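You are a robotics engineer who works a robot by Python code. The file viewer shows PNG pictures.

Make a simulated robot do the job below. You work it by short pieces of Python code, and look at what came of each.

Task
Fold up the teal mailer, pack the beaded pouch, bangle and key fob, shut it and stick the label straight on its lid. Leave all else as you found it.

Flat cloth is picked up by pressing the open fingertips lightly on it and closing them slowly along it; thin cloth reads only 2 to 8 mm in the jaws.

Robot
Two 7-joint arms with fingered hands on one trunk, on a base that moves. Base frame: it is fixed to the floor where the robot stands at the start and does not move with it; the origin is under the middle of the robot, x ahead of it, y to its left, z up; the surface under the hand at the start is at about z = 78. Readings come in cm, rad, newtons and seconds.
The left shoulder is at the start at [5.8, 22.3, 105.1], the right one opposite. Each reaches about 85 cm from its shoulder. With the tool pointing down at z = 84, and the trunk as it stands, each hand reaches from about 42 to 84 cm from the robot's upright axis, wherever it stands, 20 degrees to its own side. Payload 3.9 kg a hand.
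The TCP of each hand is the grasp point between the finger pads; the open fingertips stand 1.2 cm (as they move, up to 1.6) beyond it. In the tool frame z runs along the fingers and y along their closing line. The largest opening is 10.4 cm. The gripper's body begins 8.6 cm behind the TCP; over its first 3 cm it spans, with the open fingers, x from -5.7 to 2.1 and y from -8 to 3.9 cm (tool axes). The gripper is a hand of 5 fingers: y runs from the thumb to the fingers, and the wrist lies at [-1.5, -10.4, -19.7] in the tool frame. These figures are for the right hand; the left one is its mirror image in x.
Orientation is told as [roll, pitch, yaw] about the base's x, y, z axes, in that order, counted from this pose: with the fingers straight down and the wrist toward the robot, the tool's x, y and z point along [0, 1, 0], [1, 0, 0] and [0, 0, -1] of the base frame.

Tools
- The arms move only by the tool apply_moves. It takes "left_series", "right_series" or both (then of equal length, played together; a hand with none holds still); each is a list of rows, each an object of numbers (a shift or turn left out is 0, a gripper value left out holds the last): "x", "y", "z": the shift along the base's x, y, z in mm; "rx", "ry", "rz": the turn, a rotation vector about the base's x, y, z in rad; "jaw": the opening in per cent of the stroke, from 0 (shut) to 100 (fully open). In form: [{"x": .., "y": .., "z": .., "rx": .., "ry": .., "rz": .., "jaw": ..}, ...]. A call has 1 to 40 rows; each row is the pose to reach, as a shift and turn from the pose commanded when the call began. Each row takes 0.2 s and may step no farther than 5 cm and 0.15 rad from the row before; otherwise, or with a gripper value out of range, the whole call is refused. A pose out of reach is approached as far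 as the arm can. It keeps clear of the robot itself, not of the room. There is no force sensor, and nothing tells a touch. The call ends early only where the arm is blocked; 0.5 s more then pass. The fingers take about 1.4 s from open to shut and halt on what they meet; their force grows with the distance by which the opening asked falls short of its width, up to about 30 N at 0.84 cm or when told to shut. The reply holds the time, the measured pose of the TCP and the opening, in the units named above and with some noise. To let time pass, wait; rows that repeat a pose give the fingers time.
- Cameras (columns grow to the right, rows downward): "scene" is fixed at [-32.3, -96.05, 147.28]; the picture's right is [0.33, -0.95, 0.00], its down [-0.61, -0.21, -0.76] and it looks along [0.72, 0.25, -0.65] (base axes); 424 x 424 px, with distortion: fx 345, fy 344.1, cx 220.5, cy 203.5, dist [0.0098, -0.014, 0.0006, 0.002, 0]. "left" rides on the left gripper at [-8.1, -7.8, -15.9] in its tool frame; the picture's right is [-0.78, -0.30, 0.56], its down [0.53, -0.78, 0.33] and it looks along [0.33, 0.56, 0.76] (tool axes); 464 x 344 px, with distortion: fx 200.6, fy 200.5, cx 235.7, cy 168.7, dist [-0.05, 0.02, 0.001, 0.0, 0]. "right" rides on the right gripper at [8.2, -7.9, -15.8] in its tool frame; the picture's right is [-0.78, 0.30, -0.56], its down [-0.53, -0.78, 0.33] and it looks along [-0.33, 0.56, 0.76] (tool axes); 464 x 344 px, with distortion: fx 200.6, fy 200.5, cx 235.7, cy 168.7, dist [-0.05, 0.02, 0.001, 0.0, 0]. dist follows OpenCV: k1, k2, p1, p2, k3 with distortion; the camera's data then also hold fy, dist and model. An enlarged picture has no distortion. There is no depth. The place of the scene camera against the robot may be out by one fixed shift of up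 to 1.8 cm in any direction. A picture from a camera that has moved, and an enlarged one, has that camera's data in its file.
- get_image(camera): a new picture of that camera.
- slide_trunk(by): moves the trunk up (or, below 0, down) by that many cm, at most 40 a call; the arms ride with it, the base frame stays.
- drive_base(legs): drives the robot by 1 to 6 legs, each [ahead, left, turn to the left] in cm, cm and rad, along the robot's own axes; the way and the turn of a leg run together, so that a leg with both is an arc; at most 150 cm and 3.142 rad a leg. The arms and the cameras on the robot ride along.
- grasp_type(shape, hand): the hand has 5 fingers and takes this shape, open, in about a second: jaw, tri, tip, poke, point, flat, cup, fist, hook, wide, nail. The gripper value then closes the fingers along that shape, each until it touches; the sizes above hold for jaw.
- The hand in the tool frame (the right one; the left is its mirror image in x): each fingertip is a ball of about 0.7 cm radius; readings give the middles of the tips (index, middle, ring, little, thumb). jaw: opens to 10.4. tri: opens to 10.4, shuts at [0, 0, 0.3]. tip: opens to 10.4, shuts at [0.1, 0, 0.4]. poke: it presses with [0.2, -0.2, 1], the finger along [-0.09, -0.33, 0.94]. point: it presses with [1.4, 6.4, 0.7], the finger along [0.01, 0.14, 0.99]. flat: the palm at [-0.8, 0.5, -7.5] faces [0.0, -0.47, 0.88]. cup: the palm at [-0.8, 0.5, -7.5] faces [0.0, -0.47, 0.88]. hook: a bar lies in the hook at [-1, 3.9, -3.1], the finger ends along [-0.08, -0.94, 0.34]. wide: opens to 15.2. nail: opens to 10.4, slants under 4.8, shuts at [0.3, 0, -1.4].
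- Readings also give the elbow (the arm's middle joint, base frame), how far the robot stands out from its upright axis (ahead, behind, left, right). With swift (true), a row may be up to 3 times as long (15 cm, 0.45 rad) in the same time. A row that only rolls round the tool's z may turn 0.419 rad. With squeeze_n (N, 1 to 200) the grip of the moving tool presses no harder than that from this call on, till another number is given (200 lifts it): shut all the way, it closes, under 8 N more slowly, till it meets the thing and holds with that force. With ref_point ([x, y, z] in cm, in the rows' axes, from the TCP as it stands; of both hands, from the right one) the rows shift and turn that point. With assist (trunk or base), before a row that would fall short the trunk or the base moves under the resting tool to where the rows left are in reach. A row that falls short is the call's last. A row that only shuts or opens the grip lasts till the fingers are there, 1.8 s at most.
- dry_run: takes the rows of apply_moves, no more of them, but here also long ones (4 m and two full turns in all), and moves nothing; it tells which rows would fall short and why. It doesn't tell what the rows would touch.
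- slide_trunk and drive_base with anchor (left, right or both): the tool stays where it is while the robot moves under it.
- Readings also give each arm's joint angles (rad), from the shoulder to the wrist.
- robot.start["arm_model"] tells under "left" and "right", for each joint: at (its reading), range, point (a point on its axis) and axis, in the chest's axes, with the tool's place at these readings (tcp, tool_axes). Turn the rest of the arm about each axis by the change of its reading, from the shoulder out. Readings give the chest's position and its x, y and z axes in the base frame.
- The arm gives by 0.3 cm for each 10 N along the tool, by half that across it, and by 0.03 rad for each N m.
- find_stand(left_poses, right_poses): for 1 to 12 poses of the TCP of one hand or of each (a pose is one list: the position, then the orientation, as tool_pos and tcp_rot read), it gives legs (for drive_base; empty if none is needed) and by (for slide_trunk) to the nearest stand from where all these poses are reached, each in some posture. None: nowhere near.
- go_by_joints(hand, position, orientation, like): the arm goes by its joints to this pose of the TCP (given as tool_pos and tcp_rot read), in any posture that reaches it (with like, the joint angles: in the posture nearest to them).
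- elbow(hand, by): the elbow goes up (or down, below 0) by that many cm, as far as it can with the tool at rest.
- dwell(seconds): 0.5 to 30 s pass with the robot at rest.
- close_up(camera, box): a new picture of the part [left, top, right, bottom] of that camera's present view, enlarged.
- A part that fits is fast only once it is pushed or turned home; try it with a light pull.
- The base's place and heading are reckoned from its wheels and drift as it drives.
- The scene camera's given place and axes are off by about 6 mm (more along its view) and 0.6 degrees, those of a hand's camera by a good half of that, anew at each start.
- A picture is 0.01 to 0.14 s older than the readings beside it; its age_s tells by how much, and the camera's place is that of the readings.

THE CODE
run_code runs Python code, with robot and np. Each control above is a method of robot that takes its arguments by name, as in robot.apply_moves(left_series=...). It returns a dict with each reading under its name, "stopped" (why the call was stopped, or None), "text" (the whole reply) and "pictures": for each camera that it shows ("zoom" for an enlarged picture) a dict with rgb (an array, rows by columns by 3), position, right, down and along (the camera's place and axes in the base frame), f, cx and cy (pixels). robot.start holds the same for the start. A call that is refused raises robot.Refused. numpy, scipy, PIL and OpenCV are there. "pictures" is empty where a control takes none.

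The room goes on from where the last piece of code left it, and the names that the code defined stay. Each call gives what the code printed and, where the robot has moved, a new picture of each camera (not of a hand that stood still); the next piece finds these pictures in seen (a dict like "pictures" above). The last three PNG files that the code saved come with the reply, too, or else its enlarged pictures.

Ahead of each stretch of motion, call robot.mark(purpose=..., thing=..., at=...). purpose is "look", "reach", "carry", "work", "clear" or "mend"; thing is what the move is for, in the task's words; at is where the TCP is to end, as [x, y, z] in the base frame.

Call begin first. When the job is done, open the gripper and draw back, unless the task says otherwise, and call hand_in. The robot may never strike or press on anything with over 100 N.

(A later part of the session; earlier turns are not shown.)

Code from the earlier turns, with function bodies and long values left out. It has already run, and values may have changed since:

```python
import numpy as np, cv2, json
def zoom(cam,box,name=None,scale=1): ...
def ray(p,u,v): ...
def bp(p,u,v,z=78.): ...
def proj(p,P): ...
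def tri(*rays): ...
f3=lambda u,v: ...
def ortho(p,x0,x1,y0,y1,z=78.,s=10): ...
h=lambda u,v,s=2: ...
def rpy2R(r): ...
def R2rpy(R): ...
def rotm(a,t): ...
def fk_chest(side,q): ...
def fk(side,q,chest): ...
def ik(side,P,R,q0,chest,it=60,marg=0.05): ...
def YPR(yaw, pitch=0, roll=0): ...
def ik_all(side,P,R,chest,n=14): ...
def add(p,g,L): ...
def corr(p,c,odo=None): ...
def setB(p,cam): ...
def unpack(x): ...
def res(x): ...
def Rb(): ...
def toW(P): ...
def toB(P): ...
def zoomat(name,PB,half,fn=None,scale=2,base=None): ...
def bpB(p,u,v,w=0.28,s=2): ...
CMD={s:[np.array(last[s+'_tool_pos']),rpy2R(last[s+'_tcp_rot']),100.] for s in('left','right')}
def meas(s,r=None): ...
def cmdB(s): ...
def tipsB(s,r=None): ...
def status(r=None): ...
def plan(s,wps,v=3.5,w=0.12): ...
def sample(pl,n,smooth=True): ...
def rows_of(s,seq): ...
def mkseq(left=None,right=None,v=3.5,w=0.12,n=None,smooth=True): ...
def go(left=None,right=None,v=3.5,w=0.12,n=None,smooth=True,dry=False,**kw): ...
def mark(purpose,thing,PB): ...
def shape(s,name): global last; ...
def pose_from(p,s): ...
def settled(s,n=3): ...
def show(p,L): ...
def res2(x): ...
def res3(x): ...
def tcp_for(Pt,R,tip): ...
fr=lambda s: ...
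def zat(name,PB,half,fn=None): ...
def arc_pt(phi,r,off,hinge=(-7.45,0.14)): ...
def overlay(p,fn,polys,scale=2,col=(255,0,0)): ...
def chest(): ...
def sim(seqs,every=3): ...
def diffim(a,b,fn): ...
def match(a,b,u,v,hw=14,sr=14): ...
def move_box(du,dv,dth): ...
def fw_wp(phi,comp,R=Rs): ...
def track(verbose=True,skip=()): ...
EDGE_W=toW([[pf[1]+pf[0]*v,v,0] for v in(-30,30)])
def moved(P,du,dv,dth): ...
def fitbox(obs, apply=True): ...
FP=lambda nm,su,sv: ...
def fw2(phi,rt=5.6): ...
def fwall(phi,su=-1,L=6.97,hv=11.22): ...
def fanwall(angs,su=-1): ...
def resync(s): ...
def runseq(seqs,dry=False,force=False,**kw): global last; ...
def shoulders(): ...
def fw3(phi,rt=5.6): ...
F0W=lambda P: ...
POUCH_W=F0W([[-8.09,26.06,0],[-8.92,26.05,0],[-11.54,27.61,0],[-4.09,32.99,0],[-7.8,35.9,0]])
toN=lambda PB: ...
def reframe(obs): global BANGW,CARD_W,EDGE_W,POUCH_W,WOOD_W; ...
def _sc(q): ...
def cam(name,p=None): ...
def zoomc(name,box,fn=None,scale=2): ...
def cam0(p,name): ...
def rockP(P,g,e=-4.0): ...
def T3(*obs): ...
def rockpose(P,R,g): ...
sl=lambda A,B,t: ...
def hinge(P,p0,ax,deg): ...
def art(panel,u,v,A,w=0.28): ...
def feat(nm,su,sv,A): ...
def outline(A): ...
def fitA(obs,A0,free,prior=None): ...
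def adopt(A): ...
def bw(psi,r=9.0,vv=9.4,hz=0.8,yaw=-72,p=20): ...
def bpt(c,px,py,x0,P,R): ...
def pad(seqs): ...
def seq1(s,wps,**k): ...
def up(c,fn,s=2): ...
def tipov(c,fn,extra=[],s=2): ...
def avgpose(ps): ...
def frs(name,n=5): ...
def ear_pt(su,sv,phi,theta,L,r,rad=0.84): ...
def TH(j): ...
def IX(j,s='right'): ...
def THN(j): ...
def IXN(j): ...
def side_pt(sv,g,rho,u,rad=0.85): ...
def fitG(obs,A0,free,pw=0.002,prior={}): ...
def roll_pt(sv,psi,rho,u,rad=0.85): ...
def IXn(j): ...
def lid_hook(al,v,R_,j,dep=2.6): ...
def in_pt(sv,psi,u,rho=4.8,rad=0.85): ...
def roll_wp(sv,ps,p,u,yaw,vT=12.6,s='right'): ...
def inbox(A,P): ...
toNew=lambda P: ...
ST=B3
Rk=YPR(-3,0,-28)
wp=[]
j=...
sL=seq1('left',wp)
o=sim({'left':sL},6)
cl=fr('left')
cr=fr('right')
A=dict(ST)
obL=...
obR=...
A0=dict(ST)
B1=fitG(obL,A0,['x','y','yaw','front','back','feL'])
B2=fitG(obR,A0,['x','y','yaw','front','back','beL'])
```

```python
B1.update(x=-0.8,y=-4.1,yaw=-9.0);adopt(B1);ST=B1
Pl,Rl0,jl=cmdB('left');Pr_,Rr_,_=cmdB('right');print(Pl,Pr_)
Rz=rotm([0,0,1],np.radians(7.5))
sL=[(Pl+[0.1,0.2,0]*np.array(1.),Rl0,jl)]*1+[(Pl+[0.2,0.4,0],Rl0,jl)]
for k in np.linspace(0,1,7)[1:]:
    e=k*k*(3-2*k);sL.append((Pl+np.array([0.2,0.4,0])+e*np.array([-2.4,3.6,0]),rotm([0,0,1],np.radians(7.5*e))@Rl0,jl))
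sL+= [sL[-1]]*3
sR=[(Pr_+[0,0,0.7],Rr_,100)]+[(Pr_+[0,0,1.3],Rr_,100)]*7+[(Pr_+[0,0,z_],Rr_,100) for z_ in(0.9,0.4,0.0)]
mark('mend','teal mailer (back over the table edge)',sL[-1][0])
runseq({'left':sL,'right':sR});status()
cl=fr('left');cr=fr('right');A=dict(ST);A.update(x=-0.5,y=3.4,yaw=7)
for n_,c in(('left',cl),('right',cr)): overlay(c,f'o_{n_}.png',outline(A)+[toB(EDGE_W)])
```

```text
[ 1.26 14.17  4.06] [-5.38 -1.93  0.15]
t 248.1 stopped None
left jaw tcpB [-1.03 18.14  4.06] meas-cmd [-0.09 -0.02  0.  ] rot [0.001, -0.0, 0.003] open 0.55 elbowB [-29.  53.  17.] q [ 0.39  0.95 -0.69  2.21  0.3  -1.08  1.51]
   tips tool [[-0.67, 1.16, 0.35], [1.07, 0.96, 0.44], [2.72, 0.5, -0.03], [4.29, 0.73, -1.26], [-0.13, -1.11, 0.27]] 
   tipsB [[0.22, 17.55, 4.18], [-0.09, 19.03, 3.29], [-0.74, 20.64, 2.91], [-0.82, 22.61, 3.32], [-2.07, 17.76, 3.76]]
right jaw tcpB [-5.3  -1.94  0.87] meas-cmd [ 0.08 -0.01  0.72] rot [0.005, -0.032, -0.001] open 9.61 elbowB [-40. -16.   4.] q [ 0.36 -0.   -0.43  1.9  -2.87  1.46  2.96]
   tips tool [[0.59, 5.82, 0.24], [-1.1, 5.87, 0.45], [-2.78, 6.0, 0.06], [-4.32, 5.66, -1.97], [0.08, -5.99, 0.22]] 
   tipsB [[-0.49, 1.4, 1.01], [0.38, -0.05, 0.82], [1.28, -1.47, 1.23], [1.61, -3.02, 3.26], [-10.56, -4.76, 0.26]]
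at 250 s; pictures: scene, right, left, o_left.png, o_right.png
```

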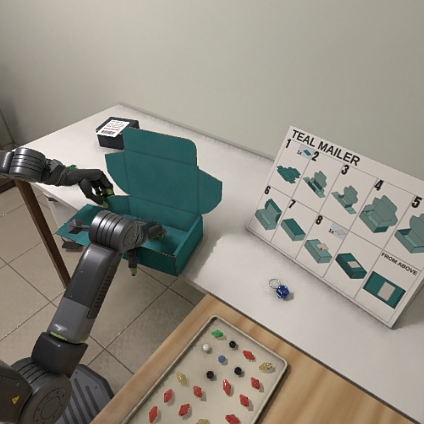

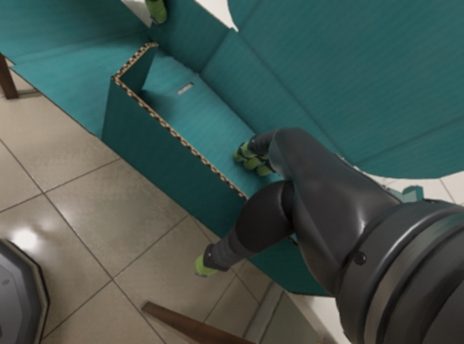

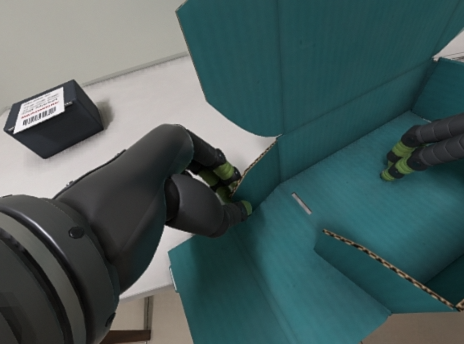

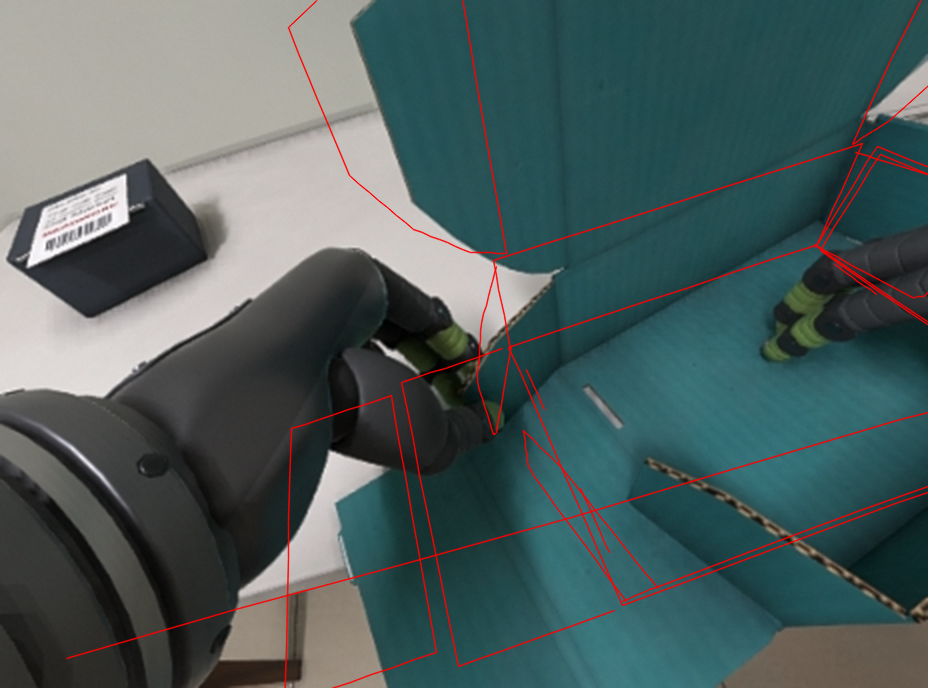

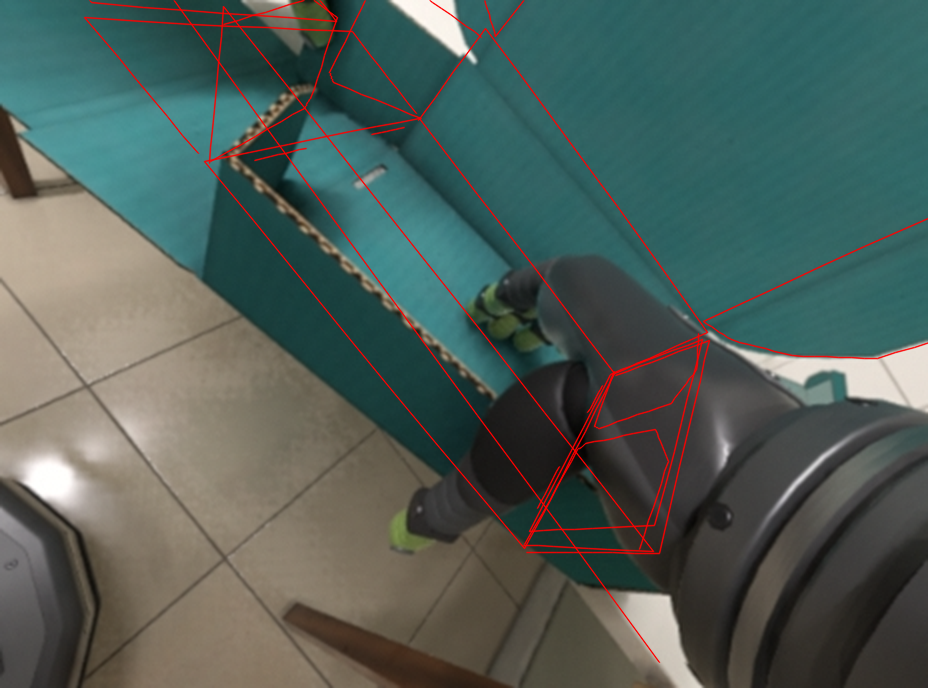

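```python
obL=[(cl,'front',-14.41,11.22,.14,917,617),(cl,'fear',-12.63,18.11,.14,648,461),(cl,'back',14.41,11.22,.28,556,272),(cl,'dust',25.95,16.53,.28,352,23),(cl,'dust',20.72,16.55,.28,411,200),(cl,'inner',6.76,26.09,.28,336,503),(cl,'base',7.28,-10.9,.28,822,220),(cl,'base',2.38,10.86,.28,619,426),(cl,'base',5.41,10.86,.28,586,386),(cl,'base',-7.48,11.4,.28,782,627)]
obR=[(cr,'base',5.41,10.86,.28,386,168),(cr,'base',2.38,10.86,.28,355,186),(cr,'outer',-7.48,-11.7,0,578,585),(cr,'back',14.41,11.22,.28,466,57),(cr,'front',-14.41,11.22,.14,230,157),(cr,'base',-7.5,11.4,0,203,277),(cr,'outer',-7.48,18.6,.28,14,133)]
A0=dict(ST);A0.update(y=0,yaw=20,beL=30)
B1=fitG(obL,A0,['x','y','yaw','front','back','feL']);B2=fitG(obR,A0,['x','y','yaw','front','back'])
print([inbox(B1,e) for e in toB(EDGE_W)],[inbox(B1,t) for t in tipsB('left')],[inbox(B1,t) for t in tipsB('right')],{k:inbox(B1,v) for k,v in shoulders().items()},inbox(B1,cmdB('right')[0]),[inbox(B1,p) for p in toB(POUCH_W)])
for n_,c in(('left',cl),('right',cr)): overlay(c,f'o_{n_}.png',outline(B1)+[toB(EDGE_W)])
```

```text
{'x': -0.27, 'y': -0.36, 'yaw': 18.62, 'front': 88.03, 'back': 81.75, 'feL': 73.33} res [0.09 0.04 0.22 0.23 0.06 0.2  0.37 0.18 0.08 0.04]
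{'x': -1.21, 'y': 0.29, 'yaw': 19.26, 'front': 89.49, 'back': 86.72} res [0.25 0.18 0.75 0.34 0.06 0.23 0.05]
[array([ -8.85, -17.31,   0.  ]), array([ 6.64, 40.75,  0.  ])] [array([ 6.18, 16.82,  4.18]), array([ 6.36, 18.32,  3.29]), array([ 6.26, 20.05,  2.91]), array([ 6.81, 21.94,  3.32]), array([ 4.08, 17.74,  3.76])] [array([0.35, 1.74, 1.01]), array([0.71, 0.08, 0.82]), array([ 1.11, -1.55,  1.23]), array([ 0.92, -3.12,  3.26]), array([-11.16,  -0.89,   0.26])] {'left': array([-30.24,  41.65,  35.51]), 'right': array([-52.77,   3.14,  35.65])} [-5.35  0.14  0.15] [array([14.44, 35.4 ,  0.  ]), array([13.62, 35.57,  0.  ]), array([11.41, 37.67,  0.  ]), array([19.85, 41.29,  0.  ]), array([16.87, 44.94,  0.  ])]
at 250 s; pictures: o_left.png, o_right.png
```

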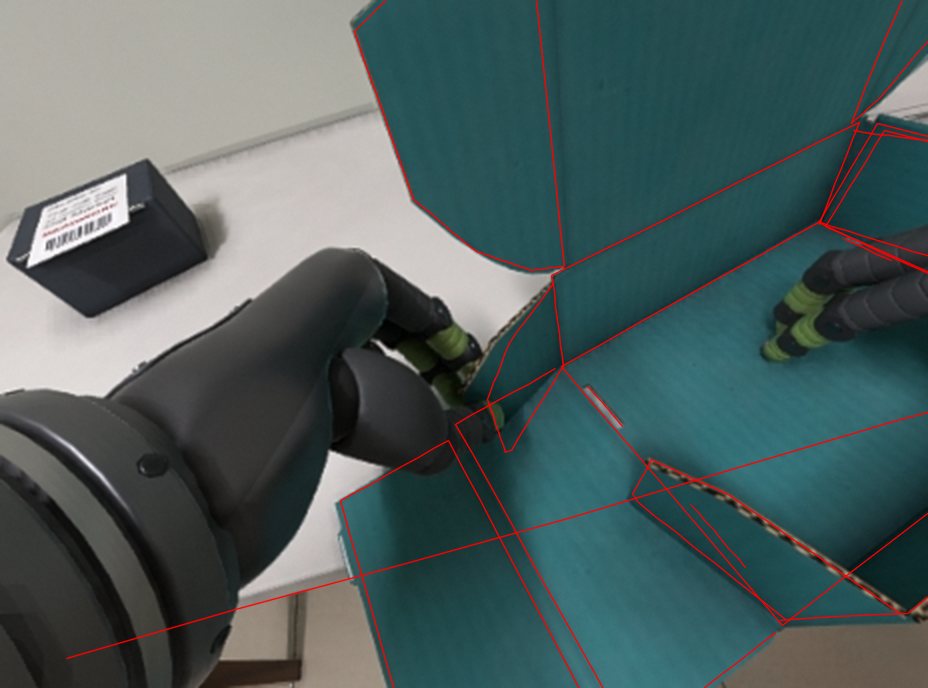

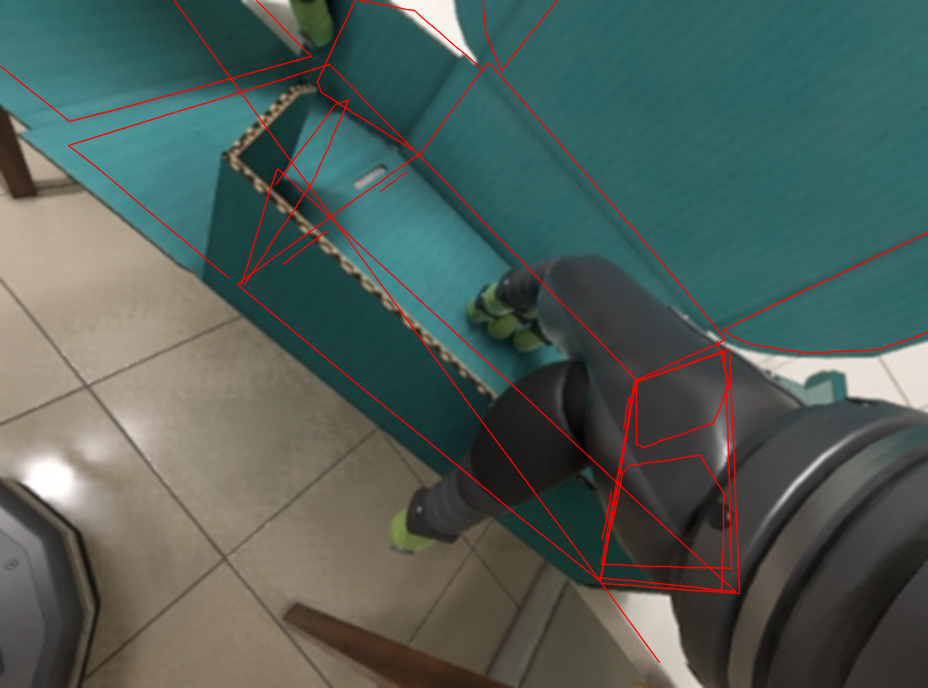

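```python
B1.update(x=-0.4,y=-0.25,yaw=18.7,front=87,back=82.5,beL=20);adopt(B1);ST=B1
Pr_,Rr_,_=cmdB('right');Pl,Rl0,jl=cmdB('left');print(Pr_,Pl,Rr_.round(2),Rl0.round(2))
RH2=YPR(25,2)
sR=seq1('right',[(Pr_+[-0.2,0,1.6],Rr_,100,0.9),((-5.3,-5.0,1.7),RH2,100,1.8),((-5.0,-5.2,0.15),RH2,100,0.7)])
sq=pad({'right':sR,'left':[cmdB('left')]});o=sim({'right':sR},2);assert max(x[2] for x in o['right'])<0.3
mark('mend','teal mailer (hold base)',sR[-1][0])
runseq({'right':sR})
R_=YPR(-20,3,-27);wp=[(tcp_for(ear_pt(1,1,84,18,5.3,3.6,0.95),R_,IX(30,'left')),R_,30,0.6)]
for t_,L,ph,j,yw,pt,r_ in((40,5.2,86,30,-29,3,3.5),(60,5.1,86,29,-30,3,3.4),(78,5.0,85,26,-30,3,3.4)):
    R_=YPR(yw,pt,-27);p_=ear_pt(1,1,ph,t_,L,r_);wp.append((tcp_for(p_,R_,IX(j,'left')),R_,j,1.1))
sL=seq1('left',wp);o=sim({'left':sL},3);assert max(x[2] for x in o['left'])<0.3
mark('work','teal mailer: left back ear',sL[-1][0])
runseq({'left':sL});status()
cl=fr('left');cr=fr('right');A=dict(ST);A.update(beL=78)
for n_,c in(('left',cl),('right',cr)): overlay(c,f'o_{n_}.png',outline(A)+[toB(EDGE_W)])
```

```text
[-5.26  0.01  0.15] [ 5.4  17.62  4.06] [[-0.18  0.98  0.03]
 [ 0.98  0.18  0.01]
 [ 0.    0.03 -1.  ]] [[ 0.22  0.98  0.01]
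 [ 0.86 -0.19 -0.47]
 [-0.45  0.11 -0.88]]
right 0 tcp [-5.3  0.   0.8] elbow [-42.  -2.   5.] wrist [-16.  -3.  20.] q [ 0.4 -0.  -0.4  1.9 -2.9  1.5  3. ] err 0.0
right 2 tcp [-5.4 -0.7  1.7] elbow [-42.  -3.   5.] wrist [-16.  -5.  21.] q [ 0.4  0.  -0.4  1.9 -2.8  1.5  2.9] err 0.0
right 4 tcp [-5.3 -4.9  1.7] elbow [-41.  -7.   7.] wrist [-15. -11.  21.] q [ 0.5  0.1 -0.3  1.8 -2.5  1.5  2.7] err 0.0
right 6 tcp [-5.1 -5.2  0.6] elbow [-41.  -7.   7.] wrist [-15. -11.  20.] q [ 0.5  0.1 -0.3  1.7 -2.5  1.5  2.7] err 0.0
right 7 tcp [-5.  -5.2  0.2] elbow [-41.  -7.   7.] wrist [-14. -11.  19.] q [ 0.5  0.1 -0.3  1.7 -2.5  1.5  2.6] err 0.0
left 0 tcp [ 5.4 17.8  3.9] elbow [-10.  60.  18.] wrist [-4. 31. 20.] q [ 0.4  1.  -0.7  2.2  0.4 -1.   1.5] err 0.0
left 3 tcp [ 3.5 17.5  3.8] elbow [-9. 61. 20.] wrist [-2. 32. 20.] q [ 0.5  1.1 -0.8  2.1  0.6 -0.9  1.2] err 0.0
left 6 tcp [ 1.7 15.2  3.8] elbow [-9. 59. 18.] wrist [-3. 30. 20.] q [ 0.5  1.  -0.8  2.2  0.6 -0.9  1.2] err 0.0
left 7 tcp [ 1.6 14.7  3.9] elbow [-8. 59. 18.] wrist [-3. 29. 20.] q [ 0.5  1.  -0.8  2.2  0.6 -0.9  1.2] err 0.0
t 255.2 stopped None
left jaw tcpB [ 1.58 14.59  3.99] meas-cmd [ 0.03 -0.07  0.1 ] rot [0.003, -0.006, -0.002] open 2.72 elbowB [-9. 59. 18.] q [ 0.51  0.96 -0.78  2.17  0.59 -0.95  1.21]
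   tips tool [[-0.59, 2.02, 0.34], [1.09, 2.09, 0.4], [2.67, 2.12, -0.01], [4.35, 2.3, -1.17], [0.02, -2.12, 0.34]] 
   tipsB [[3.03, 13.03, 4.06], [3.83, 14.26, 3.25], [4.64, 15.64, 2.91], [5.76, 17.33, 3.2], [-0.32, 15.49, 3.58]]
right jaw tcpB [-5.02 -5.42  0.93] meas-cmd [-0.02 -0.22  0.78] rot [0.003, -0.027, -0.0] open 10.09 elbowB [-42. -10.   7.] q [ 0.51  0.22 -0.43  1.76 -2.44  1.41  2.74]
   tips tool [[0.59, 5.82, 0.24], [-1.1, 5.87, 0.45], [-2.78, 6.0, 0.06], [-4.32, 5.66, -1.97], [0.04, -6.02, 0.07]] 
   tipsB [[0.0, -2.42, 1.04], [0.78, -3.93, 0.85], [1.58, -5.4, 1.27], [1.8, -6.98, 3.28], [-10.48, -7.92, 0.5]]
at 255 s; pictures: scene, right, left, o_left.png, o_right.png
```

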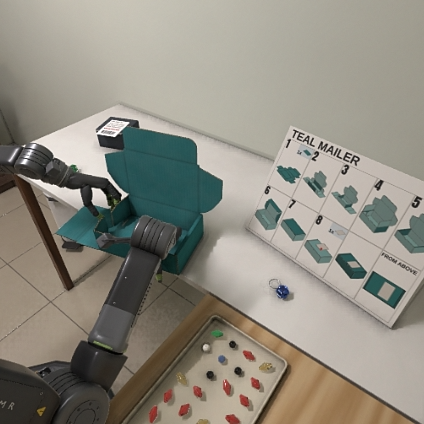

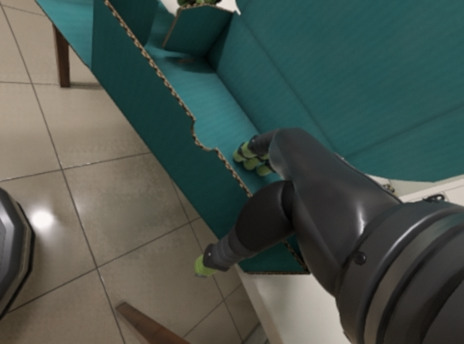

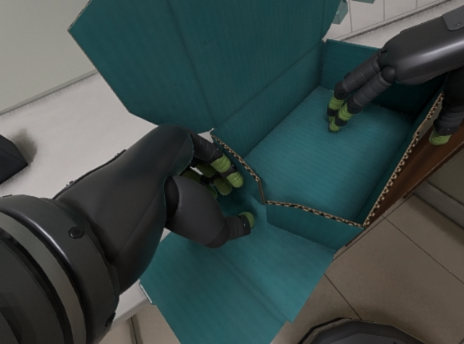

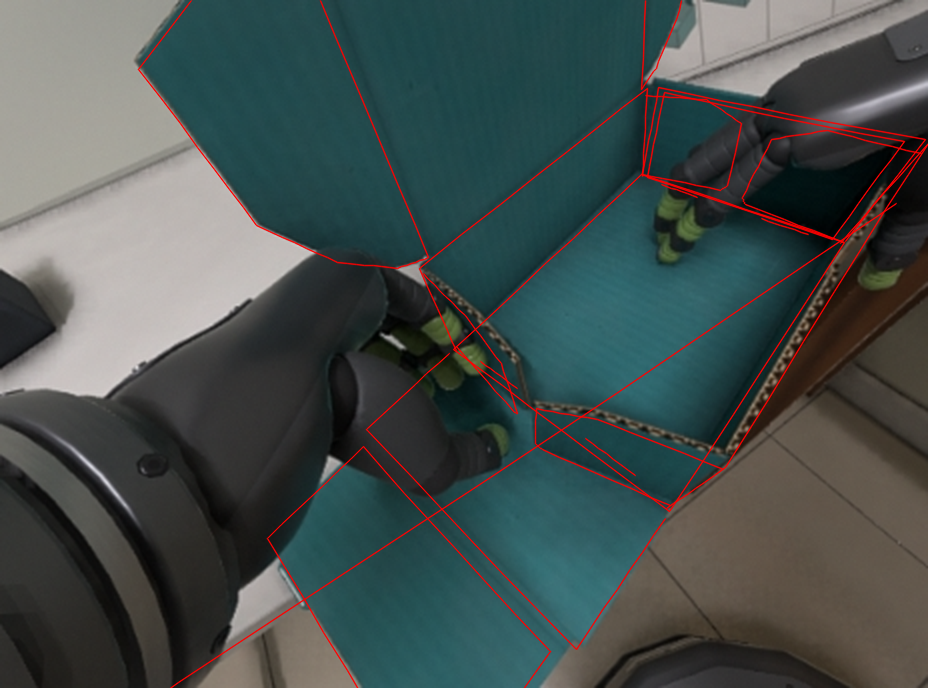

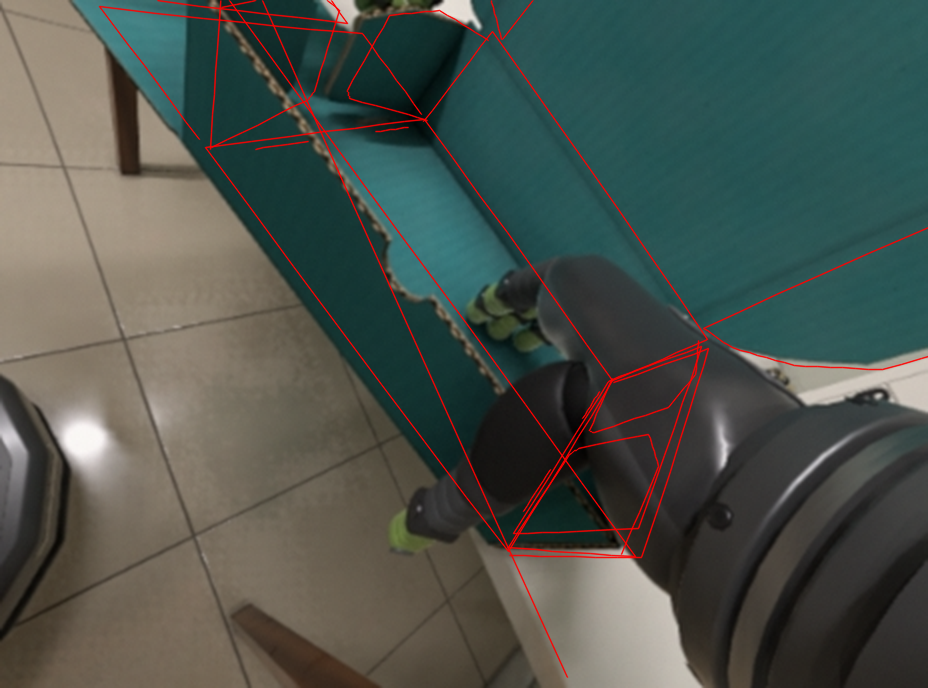

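```python
wp=[]
for t_,L,ph,j,yw,pt,r_ in((92,4.9,84,12,-30,4,3.4),(108,4.9,83,5,-28,5,3.4),(124,4.9,82,5,-25,7,3.4)):
    R_=YPR(yw,pt,-27);p_=ear_pt(1,1,ph,t_,L,r_);wp.append((tcp_for(p_,R_,IX(j,'left')),R_,j,0.9))
sL=seq1('left',wp);o=sim({'left':sL},6);assert max(x[2] for x in o['left'])<0.3
mark('work','teal mailer: left back ear',sL[-1][0])
runseq({'left':sL});status()
cl=fr('left');A.update(beL=128);overlay(cl,'o_left.png',outline(A))
Rh=YPR(-76,30)
def THNs(j,s): return THN(j)*([1,1,1] if s=='right' else [-1,1,1])
sL=seq1('left',[((2.6,15.5,4.8),YPR(-32,7,-24),5,2.0),((1.2,21.5,6.2),YPR(-52,15,-12),25,2.8),((-0.5,25.5,5.6),YPR(-72,25,-2),70,2.8)]);sim({'left':sL})
```

```text
left 0 tcp [ 1.7 14.3  3.9] elbow [-8. 58. 18.] wrist [-3. 29. 20.] q [ 0.5  0.9 -0.8  2.2  0.6 -1.   1.2] err 0.0
left 6 tcp [ 2.8 10.2  4.1] elbow [-9. 54. 14.] wrist [-5. 24. 20.] q [ 0.5  0.8 -0.8  2.1  0.4 -1.1  1.3] err 0.0
t 257.1 stopped None
left jaw tcpB [2.8  9.99 4.13] meas-cmd [ 0.03 -0.18  0.05] rot [-0.003, -0.002, 0.006] open 0.55 elbowB [-9. 53. 14.] q [ 0.54  0.77 -0.8   2.12  0.35 -1.08  1.34]
   tips tool [[-0.57, 1.03, 0.43], [1.1, 1.01, 0.34], [2.73, 1.02, -0.02], [4.17, 1.25, -1.19], [0.02, -0.99, 0.2]] 
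   tipsB [[3.51, 8.96, 4.13], [4.12, 10.36, 3.45], [4.76, 11.84, 3.02], [5.6, 13.46, 3.43], [1.88, 10.27, 3.84]]
right jaw tcpB [-4.81 -5.42  0.78] meas-cmd [ 0.19 -0.22  0.63] rot [0.002, -0.024, -0.002] open 9.47 elbowB [-42. -10.   7.] q [ 0.52  0.21 -0.43  1.75 -2.45  1.41  2.74]
   tips tool [[0.59, 5.82, 0.24], [-1.21, 6.34, 0.34], [-2.78, 6.0, 0.06], [-4.32, 5.66, -1.97], [-0.03, -5.89, 0.1]] 
   tipsB [[0.22, -2.43, 0.88], [1.45, -3.85, 0.82], [1.79, -5.42, 1.09], [2.02, -6.99, 3.11], [-10.13, -7.92, 0.34]]
left 0 tcp [ 2.8 11.1  4.2] elbow [-8. 55. 15.] wrist [-4. 25. 20.] q [ 0.5  0.8 -0.8  2.1  0.4 -1.1  1.3] err 0.0
left 3 tcp [ 2.5 16.6  5. ] elbow [-9. 61. 20.] wrist [-4. 31. 21.] q [ 0.5  1.  -0.8  2.2  0.5 -0.9  1.2] err 0.0
left 6 tcp [ 1.1 21.7  6.2] elbow [-10.  66.  27.] wrist [-4. 37. 22.] q [ 0.4  1.3 -0.8  2.3  0.6 -0.6  0.9] err 0.0
left 9 tcp [-0.3 25.1  5.8] elbow [-12.  69.  33.] wrist [-4. 42. 20.] q [ 0.3  1.5 -0.8  2.3  0.3 -0.1  0.9] err 0.0
left 10 tcp [-0.5 25.5  5.6] elbow [-12.  69.  33.] wrist [-4. 43. 19.] q [ 0.2  1.5 -0.7  2.3  0.2 -0.1  1. ] err 0.0
at 258 s; pictures: scene, right, left, o_left.png
```

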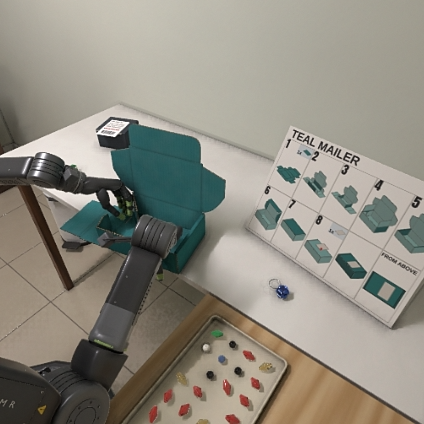

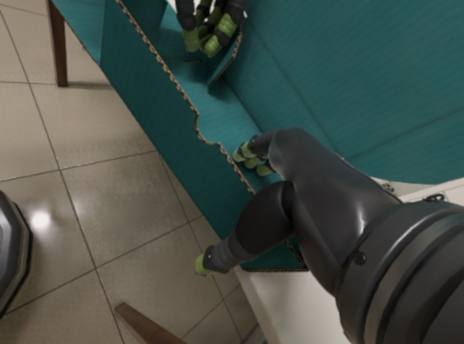

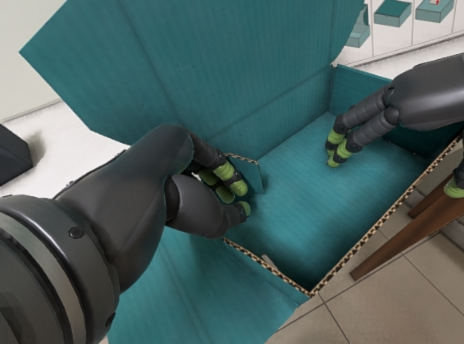

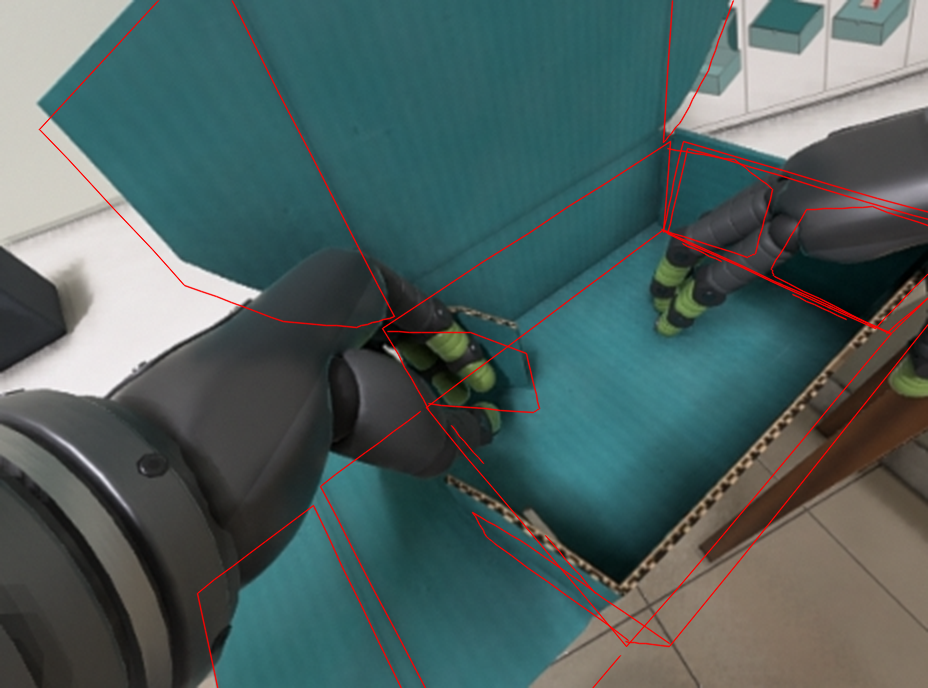

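```python
mark('reach','teal mailer: left side flap',tcp_for((-0.5,24.3,-1.05),Rh,THNs(42,'left')))
sL=seq1('left',[((2.9,15.5,4.8),YPR(-32,7,-24),5,2.0),((2.2,21.5,6.2),YPR(-52,15,-12),25,2.8),((0.8,25.5,5.6),YPR(-74,25,-2),70,2.8)])
runseq({'left':sL});shape('left','nail');status()
cl=fr('left');cr=fr('right');A=dict(ST);A.update(beL=78,feL=73,yaw=-3,x=0.3)
for n_,c in(('left',cl),('right',cr)): overlay(c,f'o_{n_}.png',outline(A)+[toB(EDGE_W)])
```

```text
t 264.8 stopped None
left nail tcpB [ 0.65 25.52  5.63] meas-cmd [-0.15  0.02  0.03] rot [-0.002, 0.001, -0.002] open 9.95 elbowB [-15.  69.  27.] q [-0.33  1.31 -0.07  2.2   1.54 -0.29 -0.47]
   tips tool [[-0.02, 5.52, 0.39], [0.92, -0.43, -4.31], [2.61, -0.68, -5.24], [3.72, -0.98, -5.6], [0.0, -5.86, 0.21]] 
   tipsB [[2.11, 20.57, 7.62], [1.05, 27.94, 9.32], [2.53, 29.01, 9.99], [3.49, 29.72, 10.15], [-0.88, 30.51, 2.96]]
right jaw tcpB [-4.72 -5.25  1.03] meas-cmd [ 0.28 -0.05  0.88] rot [0.004, -0.029, 0.001] open 9.45 elbowB [-42. -11.   7.] q [ 0.52  0.21 -0.43  1.75 -2.44  1.41  2.74]
   tips tool [[0.59, 5.82, 0.24], [-1.02, 5.88, 0.41], [-2.78, 6.0, 0.06], [-4.32, 5.66, -1.97], [-0.03, -5.89, 0.1]] 
   tipsB [[0.31, -2.24, 1.16], [1.05, -3.67, 1.0], [1.88, -5.23, 1.38], [2.11, -6.8, 3.4], [-10.03, -7.76, 0.56]]
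at 266 s; pictures: scene, left, o_left.png, o_right.png
```

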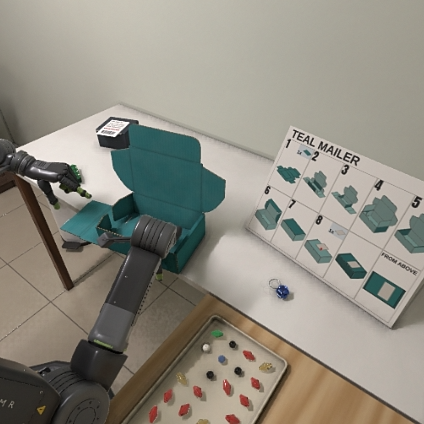

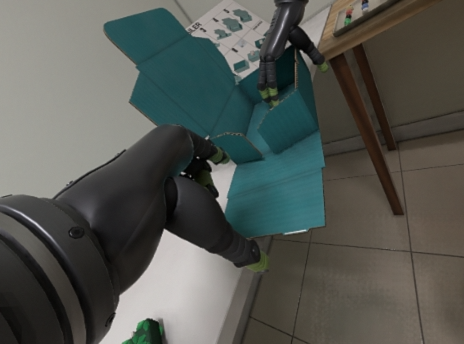

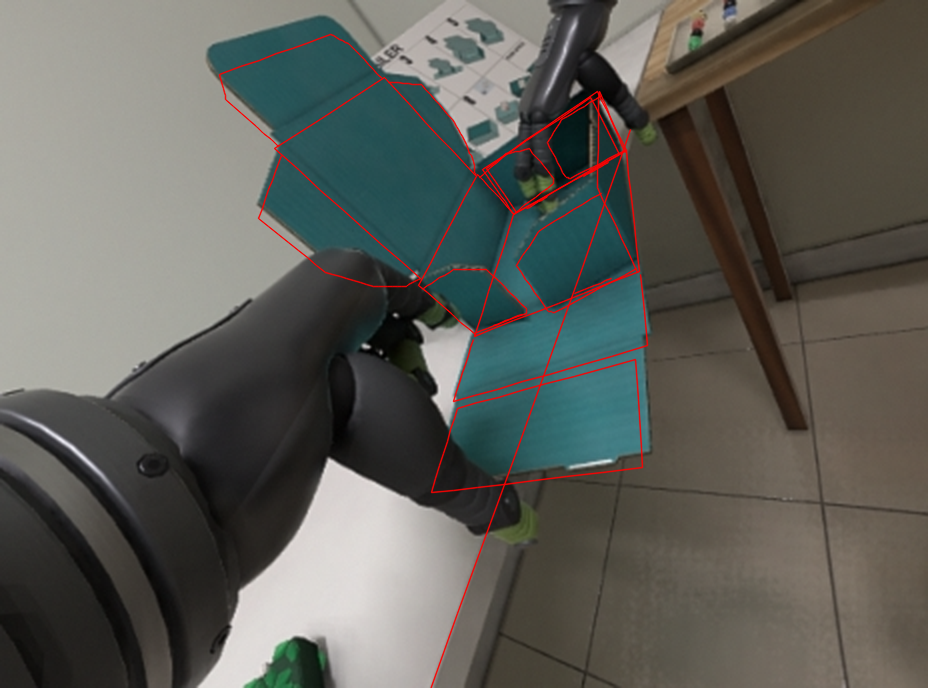

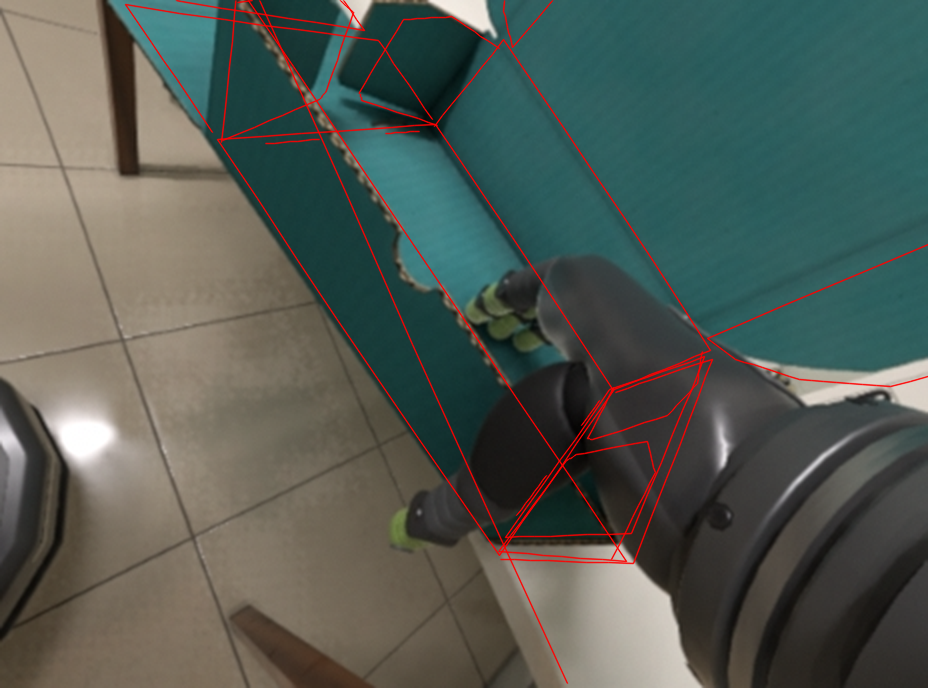

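```python
A.update(x=0.1,y=-0.25,yaw=-2.6,beL=72);adopt(A);ST=A
Rh=YPR(-74,30);TL=lambda j:THNs(j,'left')
wp=[(tcp_for((-1.8,28.6,1.6),Rh,TL(45)),Rh,45,1.5),(tcp_for((-1.8,28.0,-1.1),Rh,TL(42)),Rh,42,1.3),(tcp_for((-1.7,24.2,-1.15),Rh,TL(42)),Rh,42,1.5)]
s1=seq1('left',wp)
o=sim({'left':s1})
wp=[]
for g_,u_,yw,j,vv in((4,-1.7,-74,42,0.8),(14,-1.7,-74,42,1.0),(30,-1.7,-75,42,1.6),(50,-1.7,-76,38,1.8),(70,-1.7,-77,32,1.8),(88,-1.7,-78,30,1.3)):
    R_=YPR(yw,30);wp.append((tcp_for(side_pt(1,g_,12.6,u_),R_,TL(j)),R_,j,vv))
keep=list(CMD['left']);CMD['left']=[toW(s1[-1][0]),Rb()@s1[-1][1],s1[-1][2]];s2=seq1('left',wp);CMD['left']=keep
o=sim({'left':s1+s2});runseq({'left':s1+s2},dry=True)
```

```text
left 0 tcp [-0.5 25.7  5.2] elbow [-19.  69.  26.] wrist [-4. 43. 18.] q [-0.3  1.3 -0.1  2.2  1.5 -0.3 -0.5] err 0.0
left 3 tcp [-0.7 25.4  2.5] elbow [-22.  68.  21.] wrist [-5. 44. 15.] q [-0.3  1.1 -0.1  2.1  1.8 -0.3 -0.9] err 0.0
left 6 tcp [-0.8 24.8 -0.9] elbow [-23.  66.  18.] wrist [-5. 43. 11.] q [-0.3  1.  -0.2  2.   1.8 -0.4 -1. ] err 0.0
left 9 tcp [-0.7 21.1 -1. ] elbow [-21.  65.  17.] wrist [-4. 40. 11.] q [-0.1  1.  -0.3  2.   1.5 -0.3 -0.8] err 0.0
left 0 tcp [-0.5 25.7  5.2] elbow [-19.  69.  26.] wrist [-4. 43. 18.] q [-0.3  1.3 -0.1  2.2  1.5 -0.3 -0.5] err 0.0
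left 3 tcp [-0.7 25.4  2.5] elbow [-22.  68.  21.] wrist [-5. 44. 15.] q [-0.3  1.1 -0.1  2.1  1.8 -0.3 -0.9] err 0.0
left 6 tcp [-0.8 24.8 -0.9] elbow [-23.  66.  18.] wrist [-5. 43. 11.] q [-0.3  1.  -0.2  2.   1.8 -0.4 -1. ] err 0.0
left 9 tcp [-0.7 21.1 -1. ] elbow [-21.  65.  17.] wrist [-4. 40. 11.] q [-0.1  1.  -0.3  2.   1.5 -0.3 -0.8] err 0.0
left 12 tcp [-0.7 21.1  1. ] elbow [-20.  65.  18.] wrist [-4. 40. 13.] q [-0.1  1.  -0.3  2.1  1.5 -0.4 -0.7] err 0.0
left 15 tcp [-0.7 20.2  4.8] elbow [-19.  65.  19.] wrist [-4. 39. 17.] q [-0.   1.1 -0.3  2.1  1.4 -0.4 -0.5] err 0.0
left 18 tcp [-0.8 17.5  9.2] elbow [-17.  63.  17.] wrist [-4. 36. 21.] q [ 0.1  1.  -0.3  2.2  1.2 -0.6 -0.3] err 0.0
left 21 tcp [-1.  13.2 11.9] elbow [-15.  59.  15.] wrist [-4. 32. 24.] q [ 0.3  0.9 -0.4  2.2  1.1 -0.7 -0.1] err 0.0
left 24 tcp [-1.  10.2 12.6] elbow [-13.  55.  13.] wrist [-3. 29. 24.] q [ 0.4  0.8 -0.4  2.2  1.  -0.8 -0.1] err 0.0
DRY 25 every row is in reach
at 269 s; pictures: scene
```

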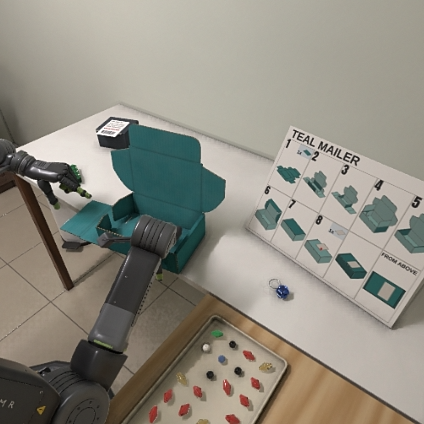

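```python
mark('work','teal mailer: left side wall',s2[-1][0])
runseq({'left':s1+s2});status()
cl=fr('left');cr=fr('right');A=dict(ST);A.update(oL=88,feL=89,beL=89)
for n_,c in(('left',cl),('right',cr)): overlay(c,f'o_{n_}.png',outline(A)+[toB(EDGE_W)])
zl=zoomc('left',(174,150,374,298),'c1.png')
```

```text
t 275.1 stopped None
left nail tcpB [-1.17 10.03 12.6 ] meas-cmd [-0.14 -0.19  0.05] rot [-0.002, -0.001, 0.004] open 3.18 elbowB [-13.  56.  14.] q [ 0.39  0.78 -0.44  2.19  1.03 -0.81 -0.1 ]
   tips tool [[-0.26, 2.25, -1.28], [0.88, -0.47, -4.68], [2.44, -0.69, -5.44], [3.61, -0.77, -6.18], [-0.21, -2.41, -1.44]] 
   tipsB [[-1.15, 8.7, 14.84], [-0.9, 12.91, 16.42], [0.5, 13.8, 16.96], [1.55, 14.48, 17.57], [-1.97, 12.73, 12.64]]
right jaw tcpB [-4.72 -5.35  0.99] meas-cmd [ 0.15 -0.17  0.84] rot [0.004, -0.027, -0.004] open 9.08 elbowB [-42. -12.   7.] q [ 0.52  0.22 -0.43  1.76 -2.45  1.41  2.74]
   tips tool [[0.59, 5.82, 0.24], [-1.02, 5.88, 0.41], [-2.78, 6.0, 0.06], [-4.32, 5.66, -1.97], [-0.01, -5.51, 0.23]] 
   tipsB [[0.18, -2.15, 1.1], [0.99, -3.55, 0.95], [1.88, -5.06, 1.33], [2.17, -6.63, 3.34], [-9.58, -7.88, 0.43]]
at 277 s; pictures: scene, right, left, o_left.png, o_right.png, c1.png
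```

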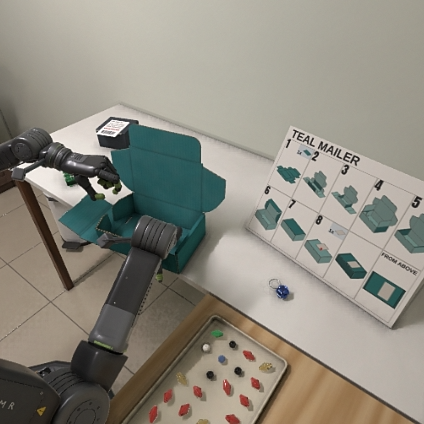

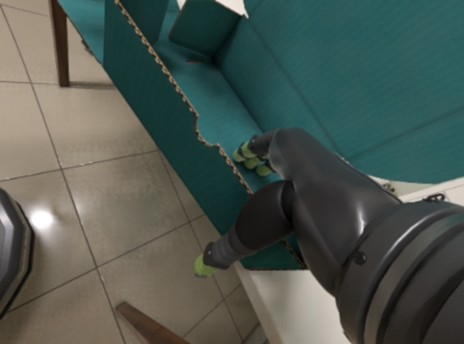

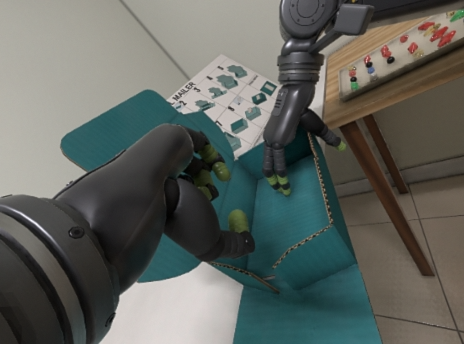

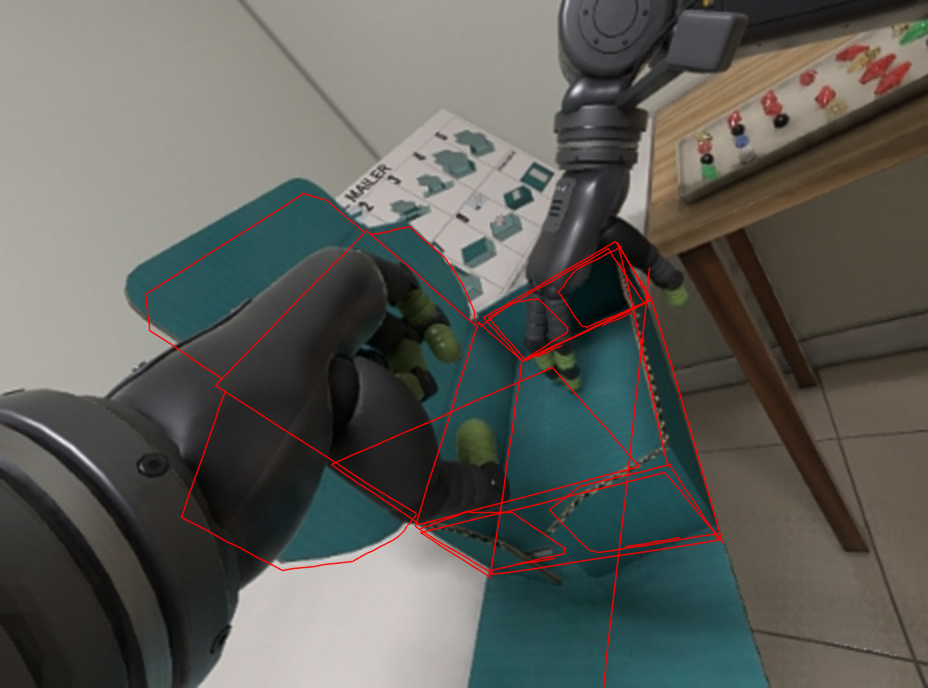

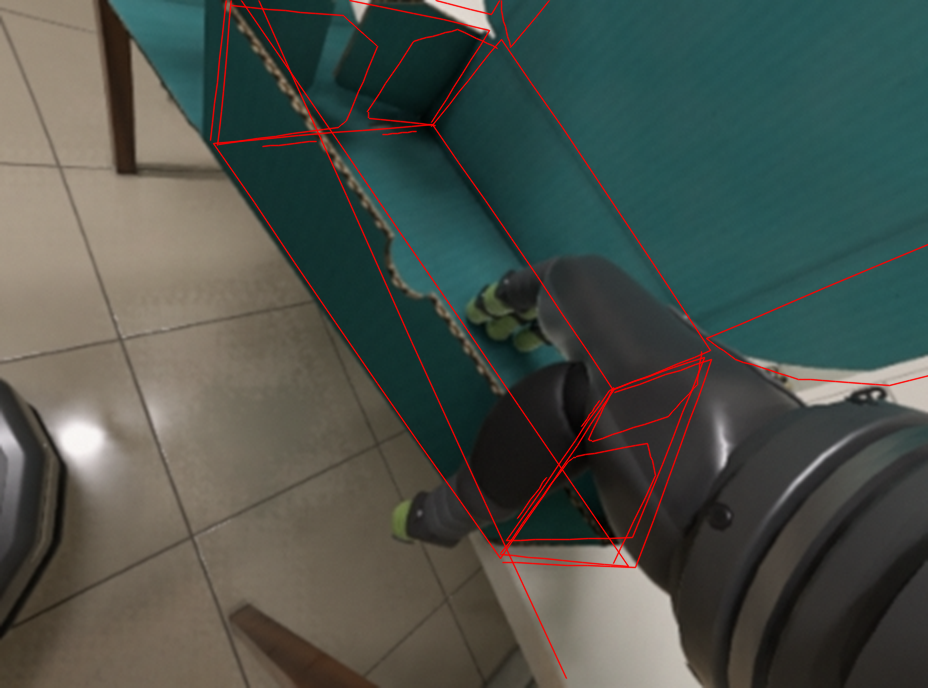

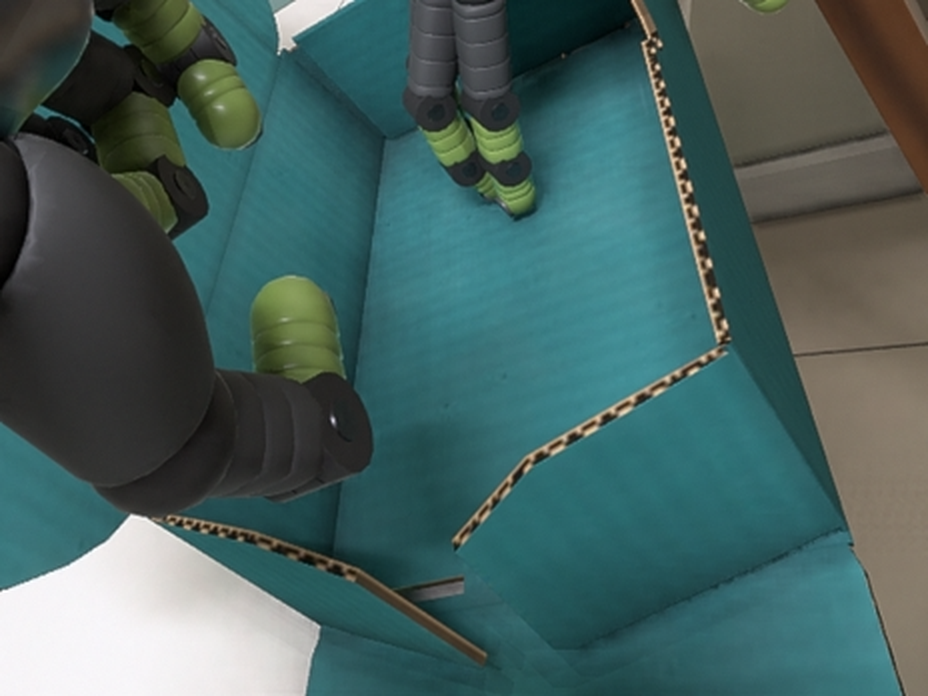

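```python
zs=zoomc('scene',(50,170,150,270));A=dict(ST);overlay(zs,'c1.png',outline(A))
zr=zoomc('right',(30,0,260,120));overlay(zr,'c2.png',outline(A))
zl=zoomc('left',(200,220,400,344));overlay(zl,'c3.png',outline(A))
```

```text
at 277 s; pictures: c1.png, c2.png, c3.png
```

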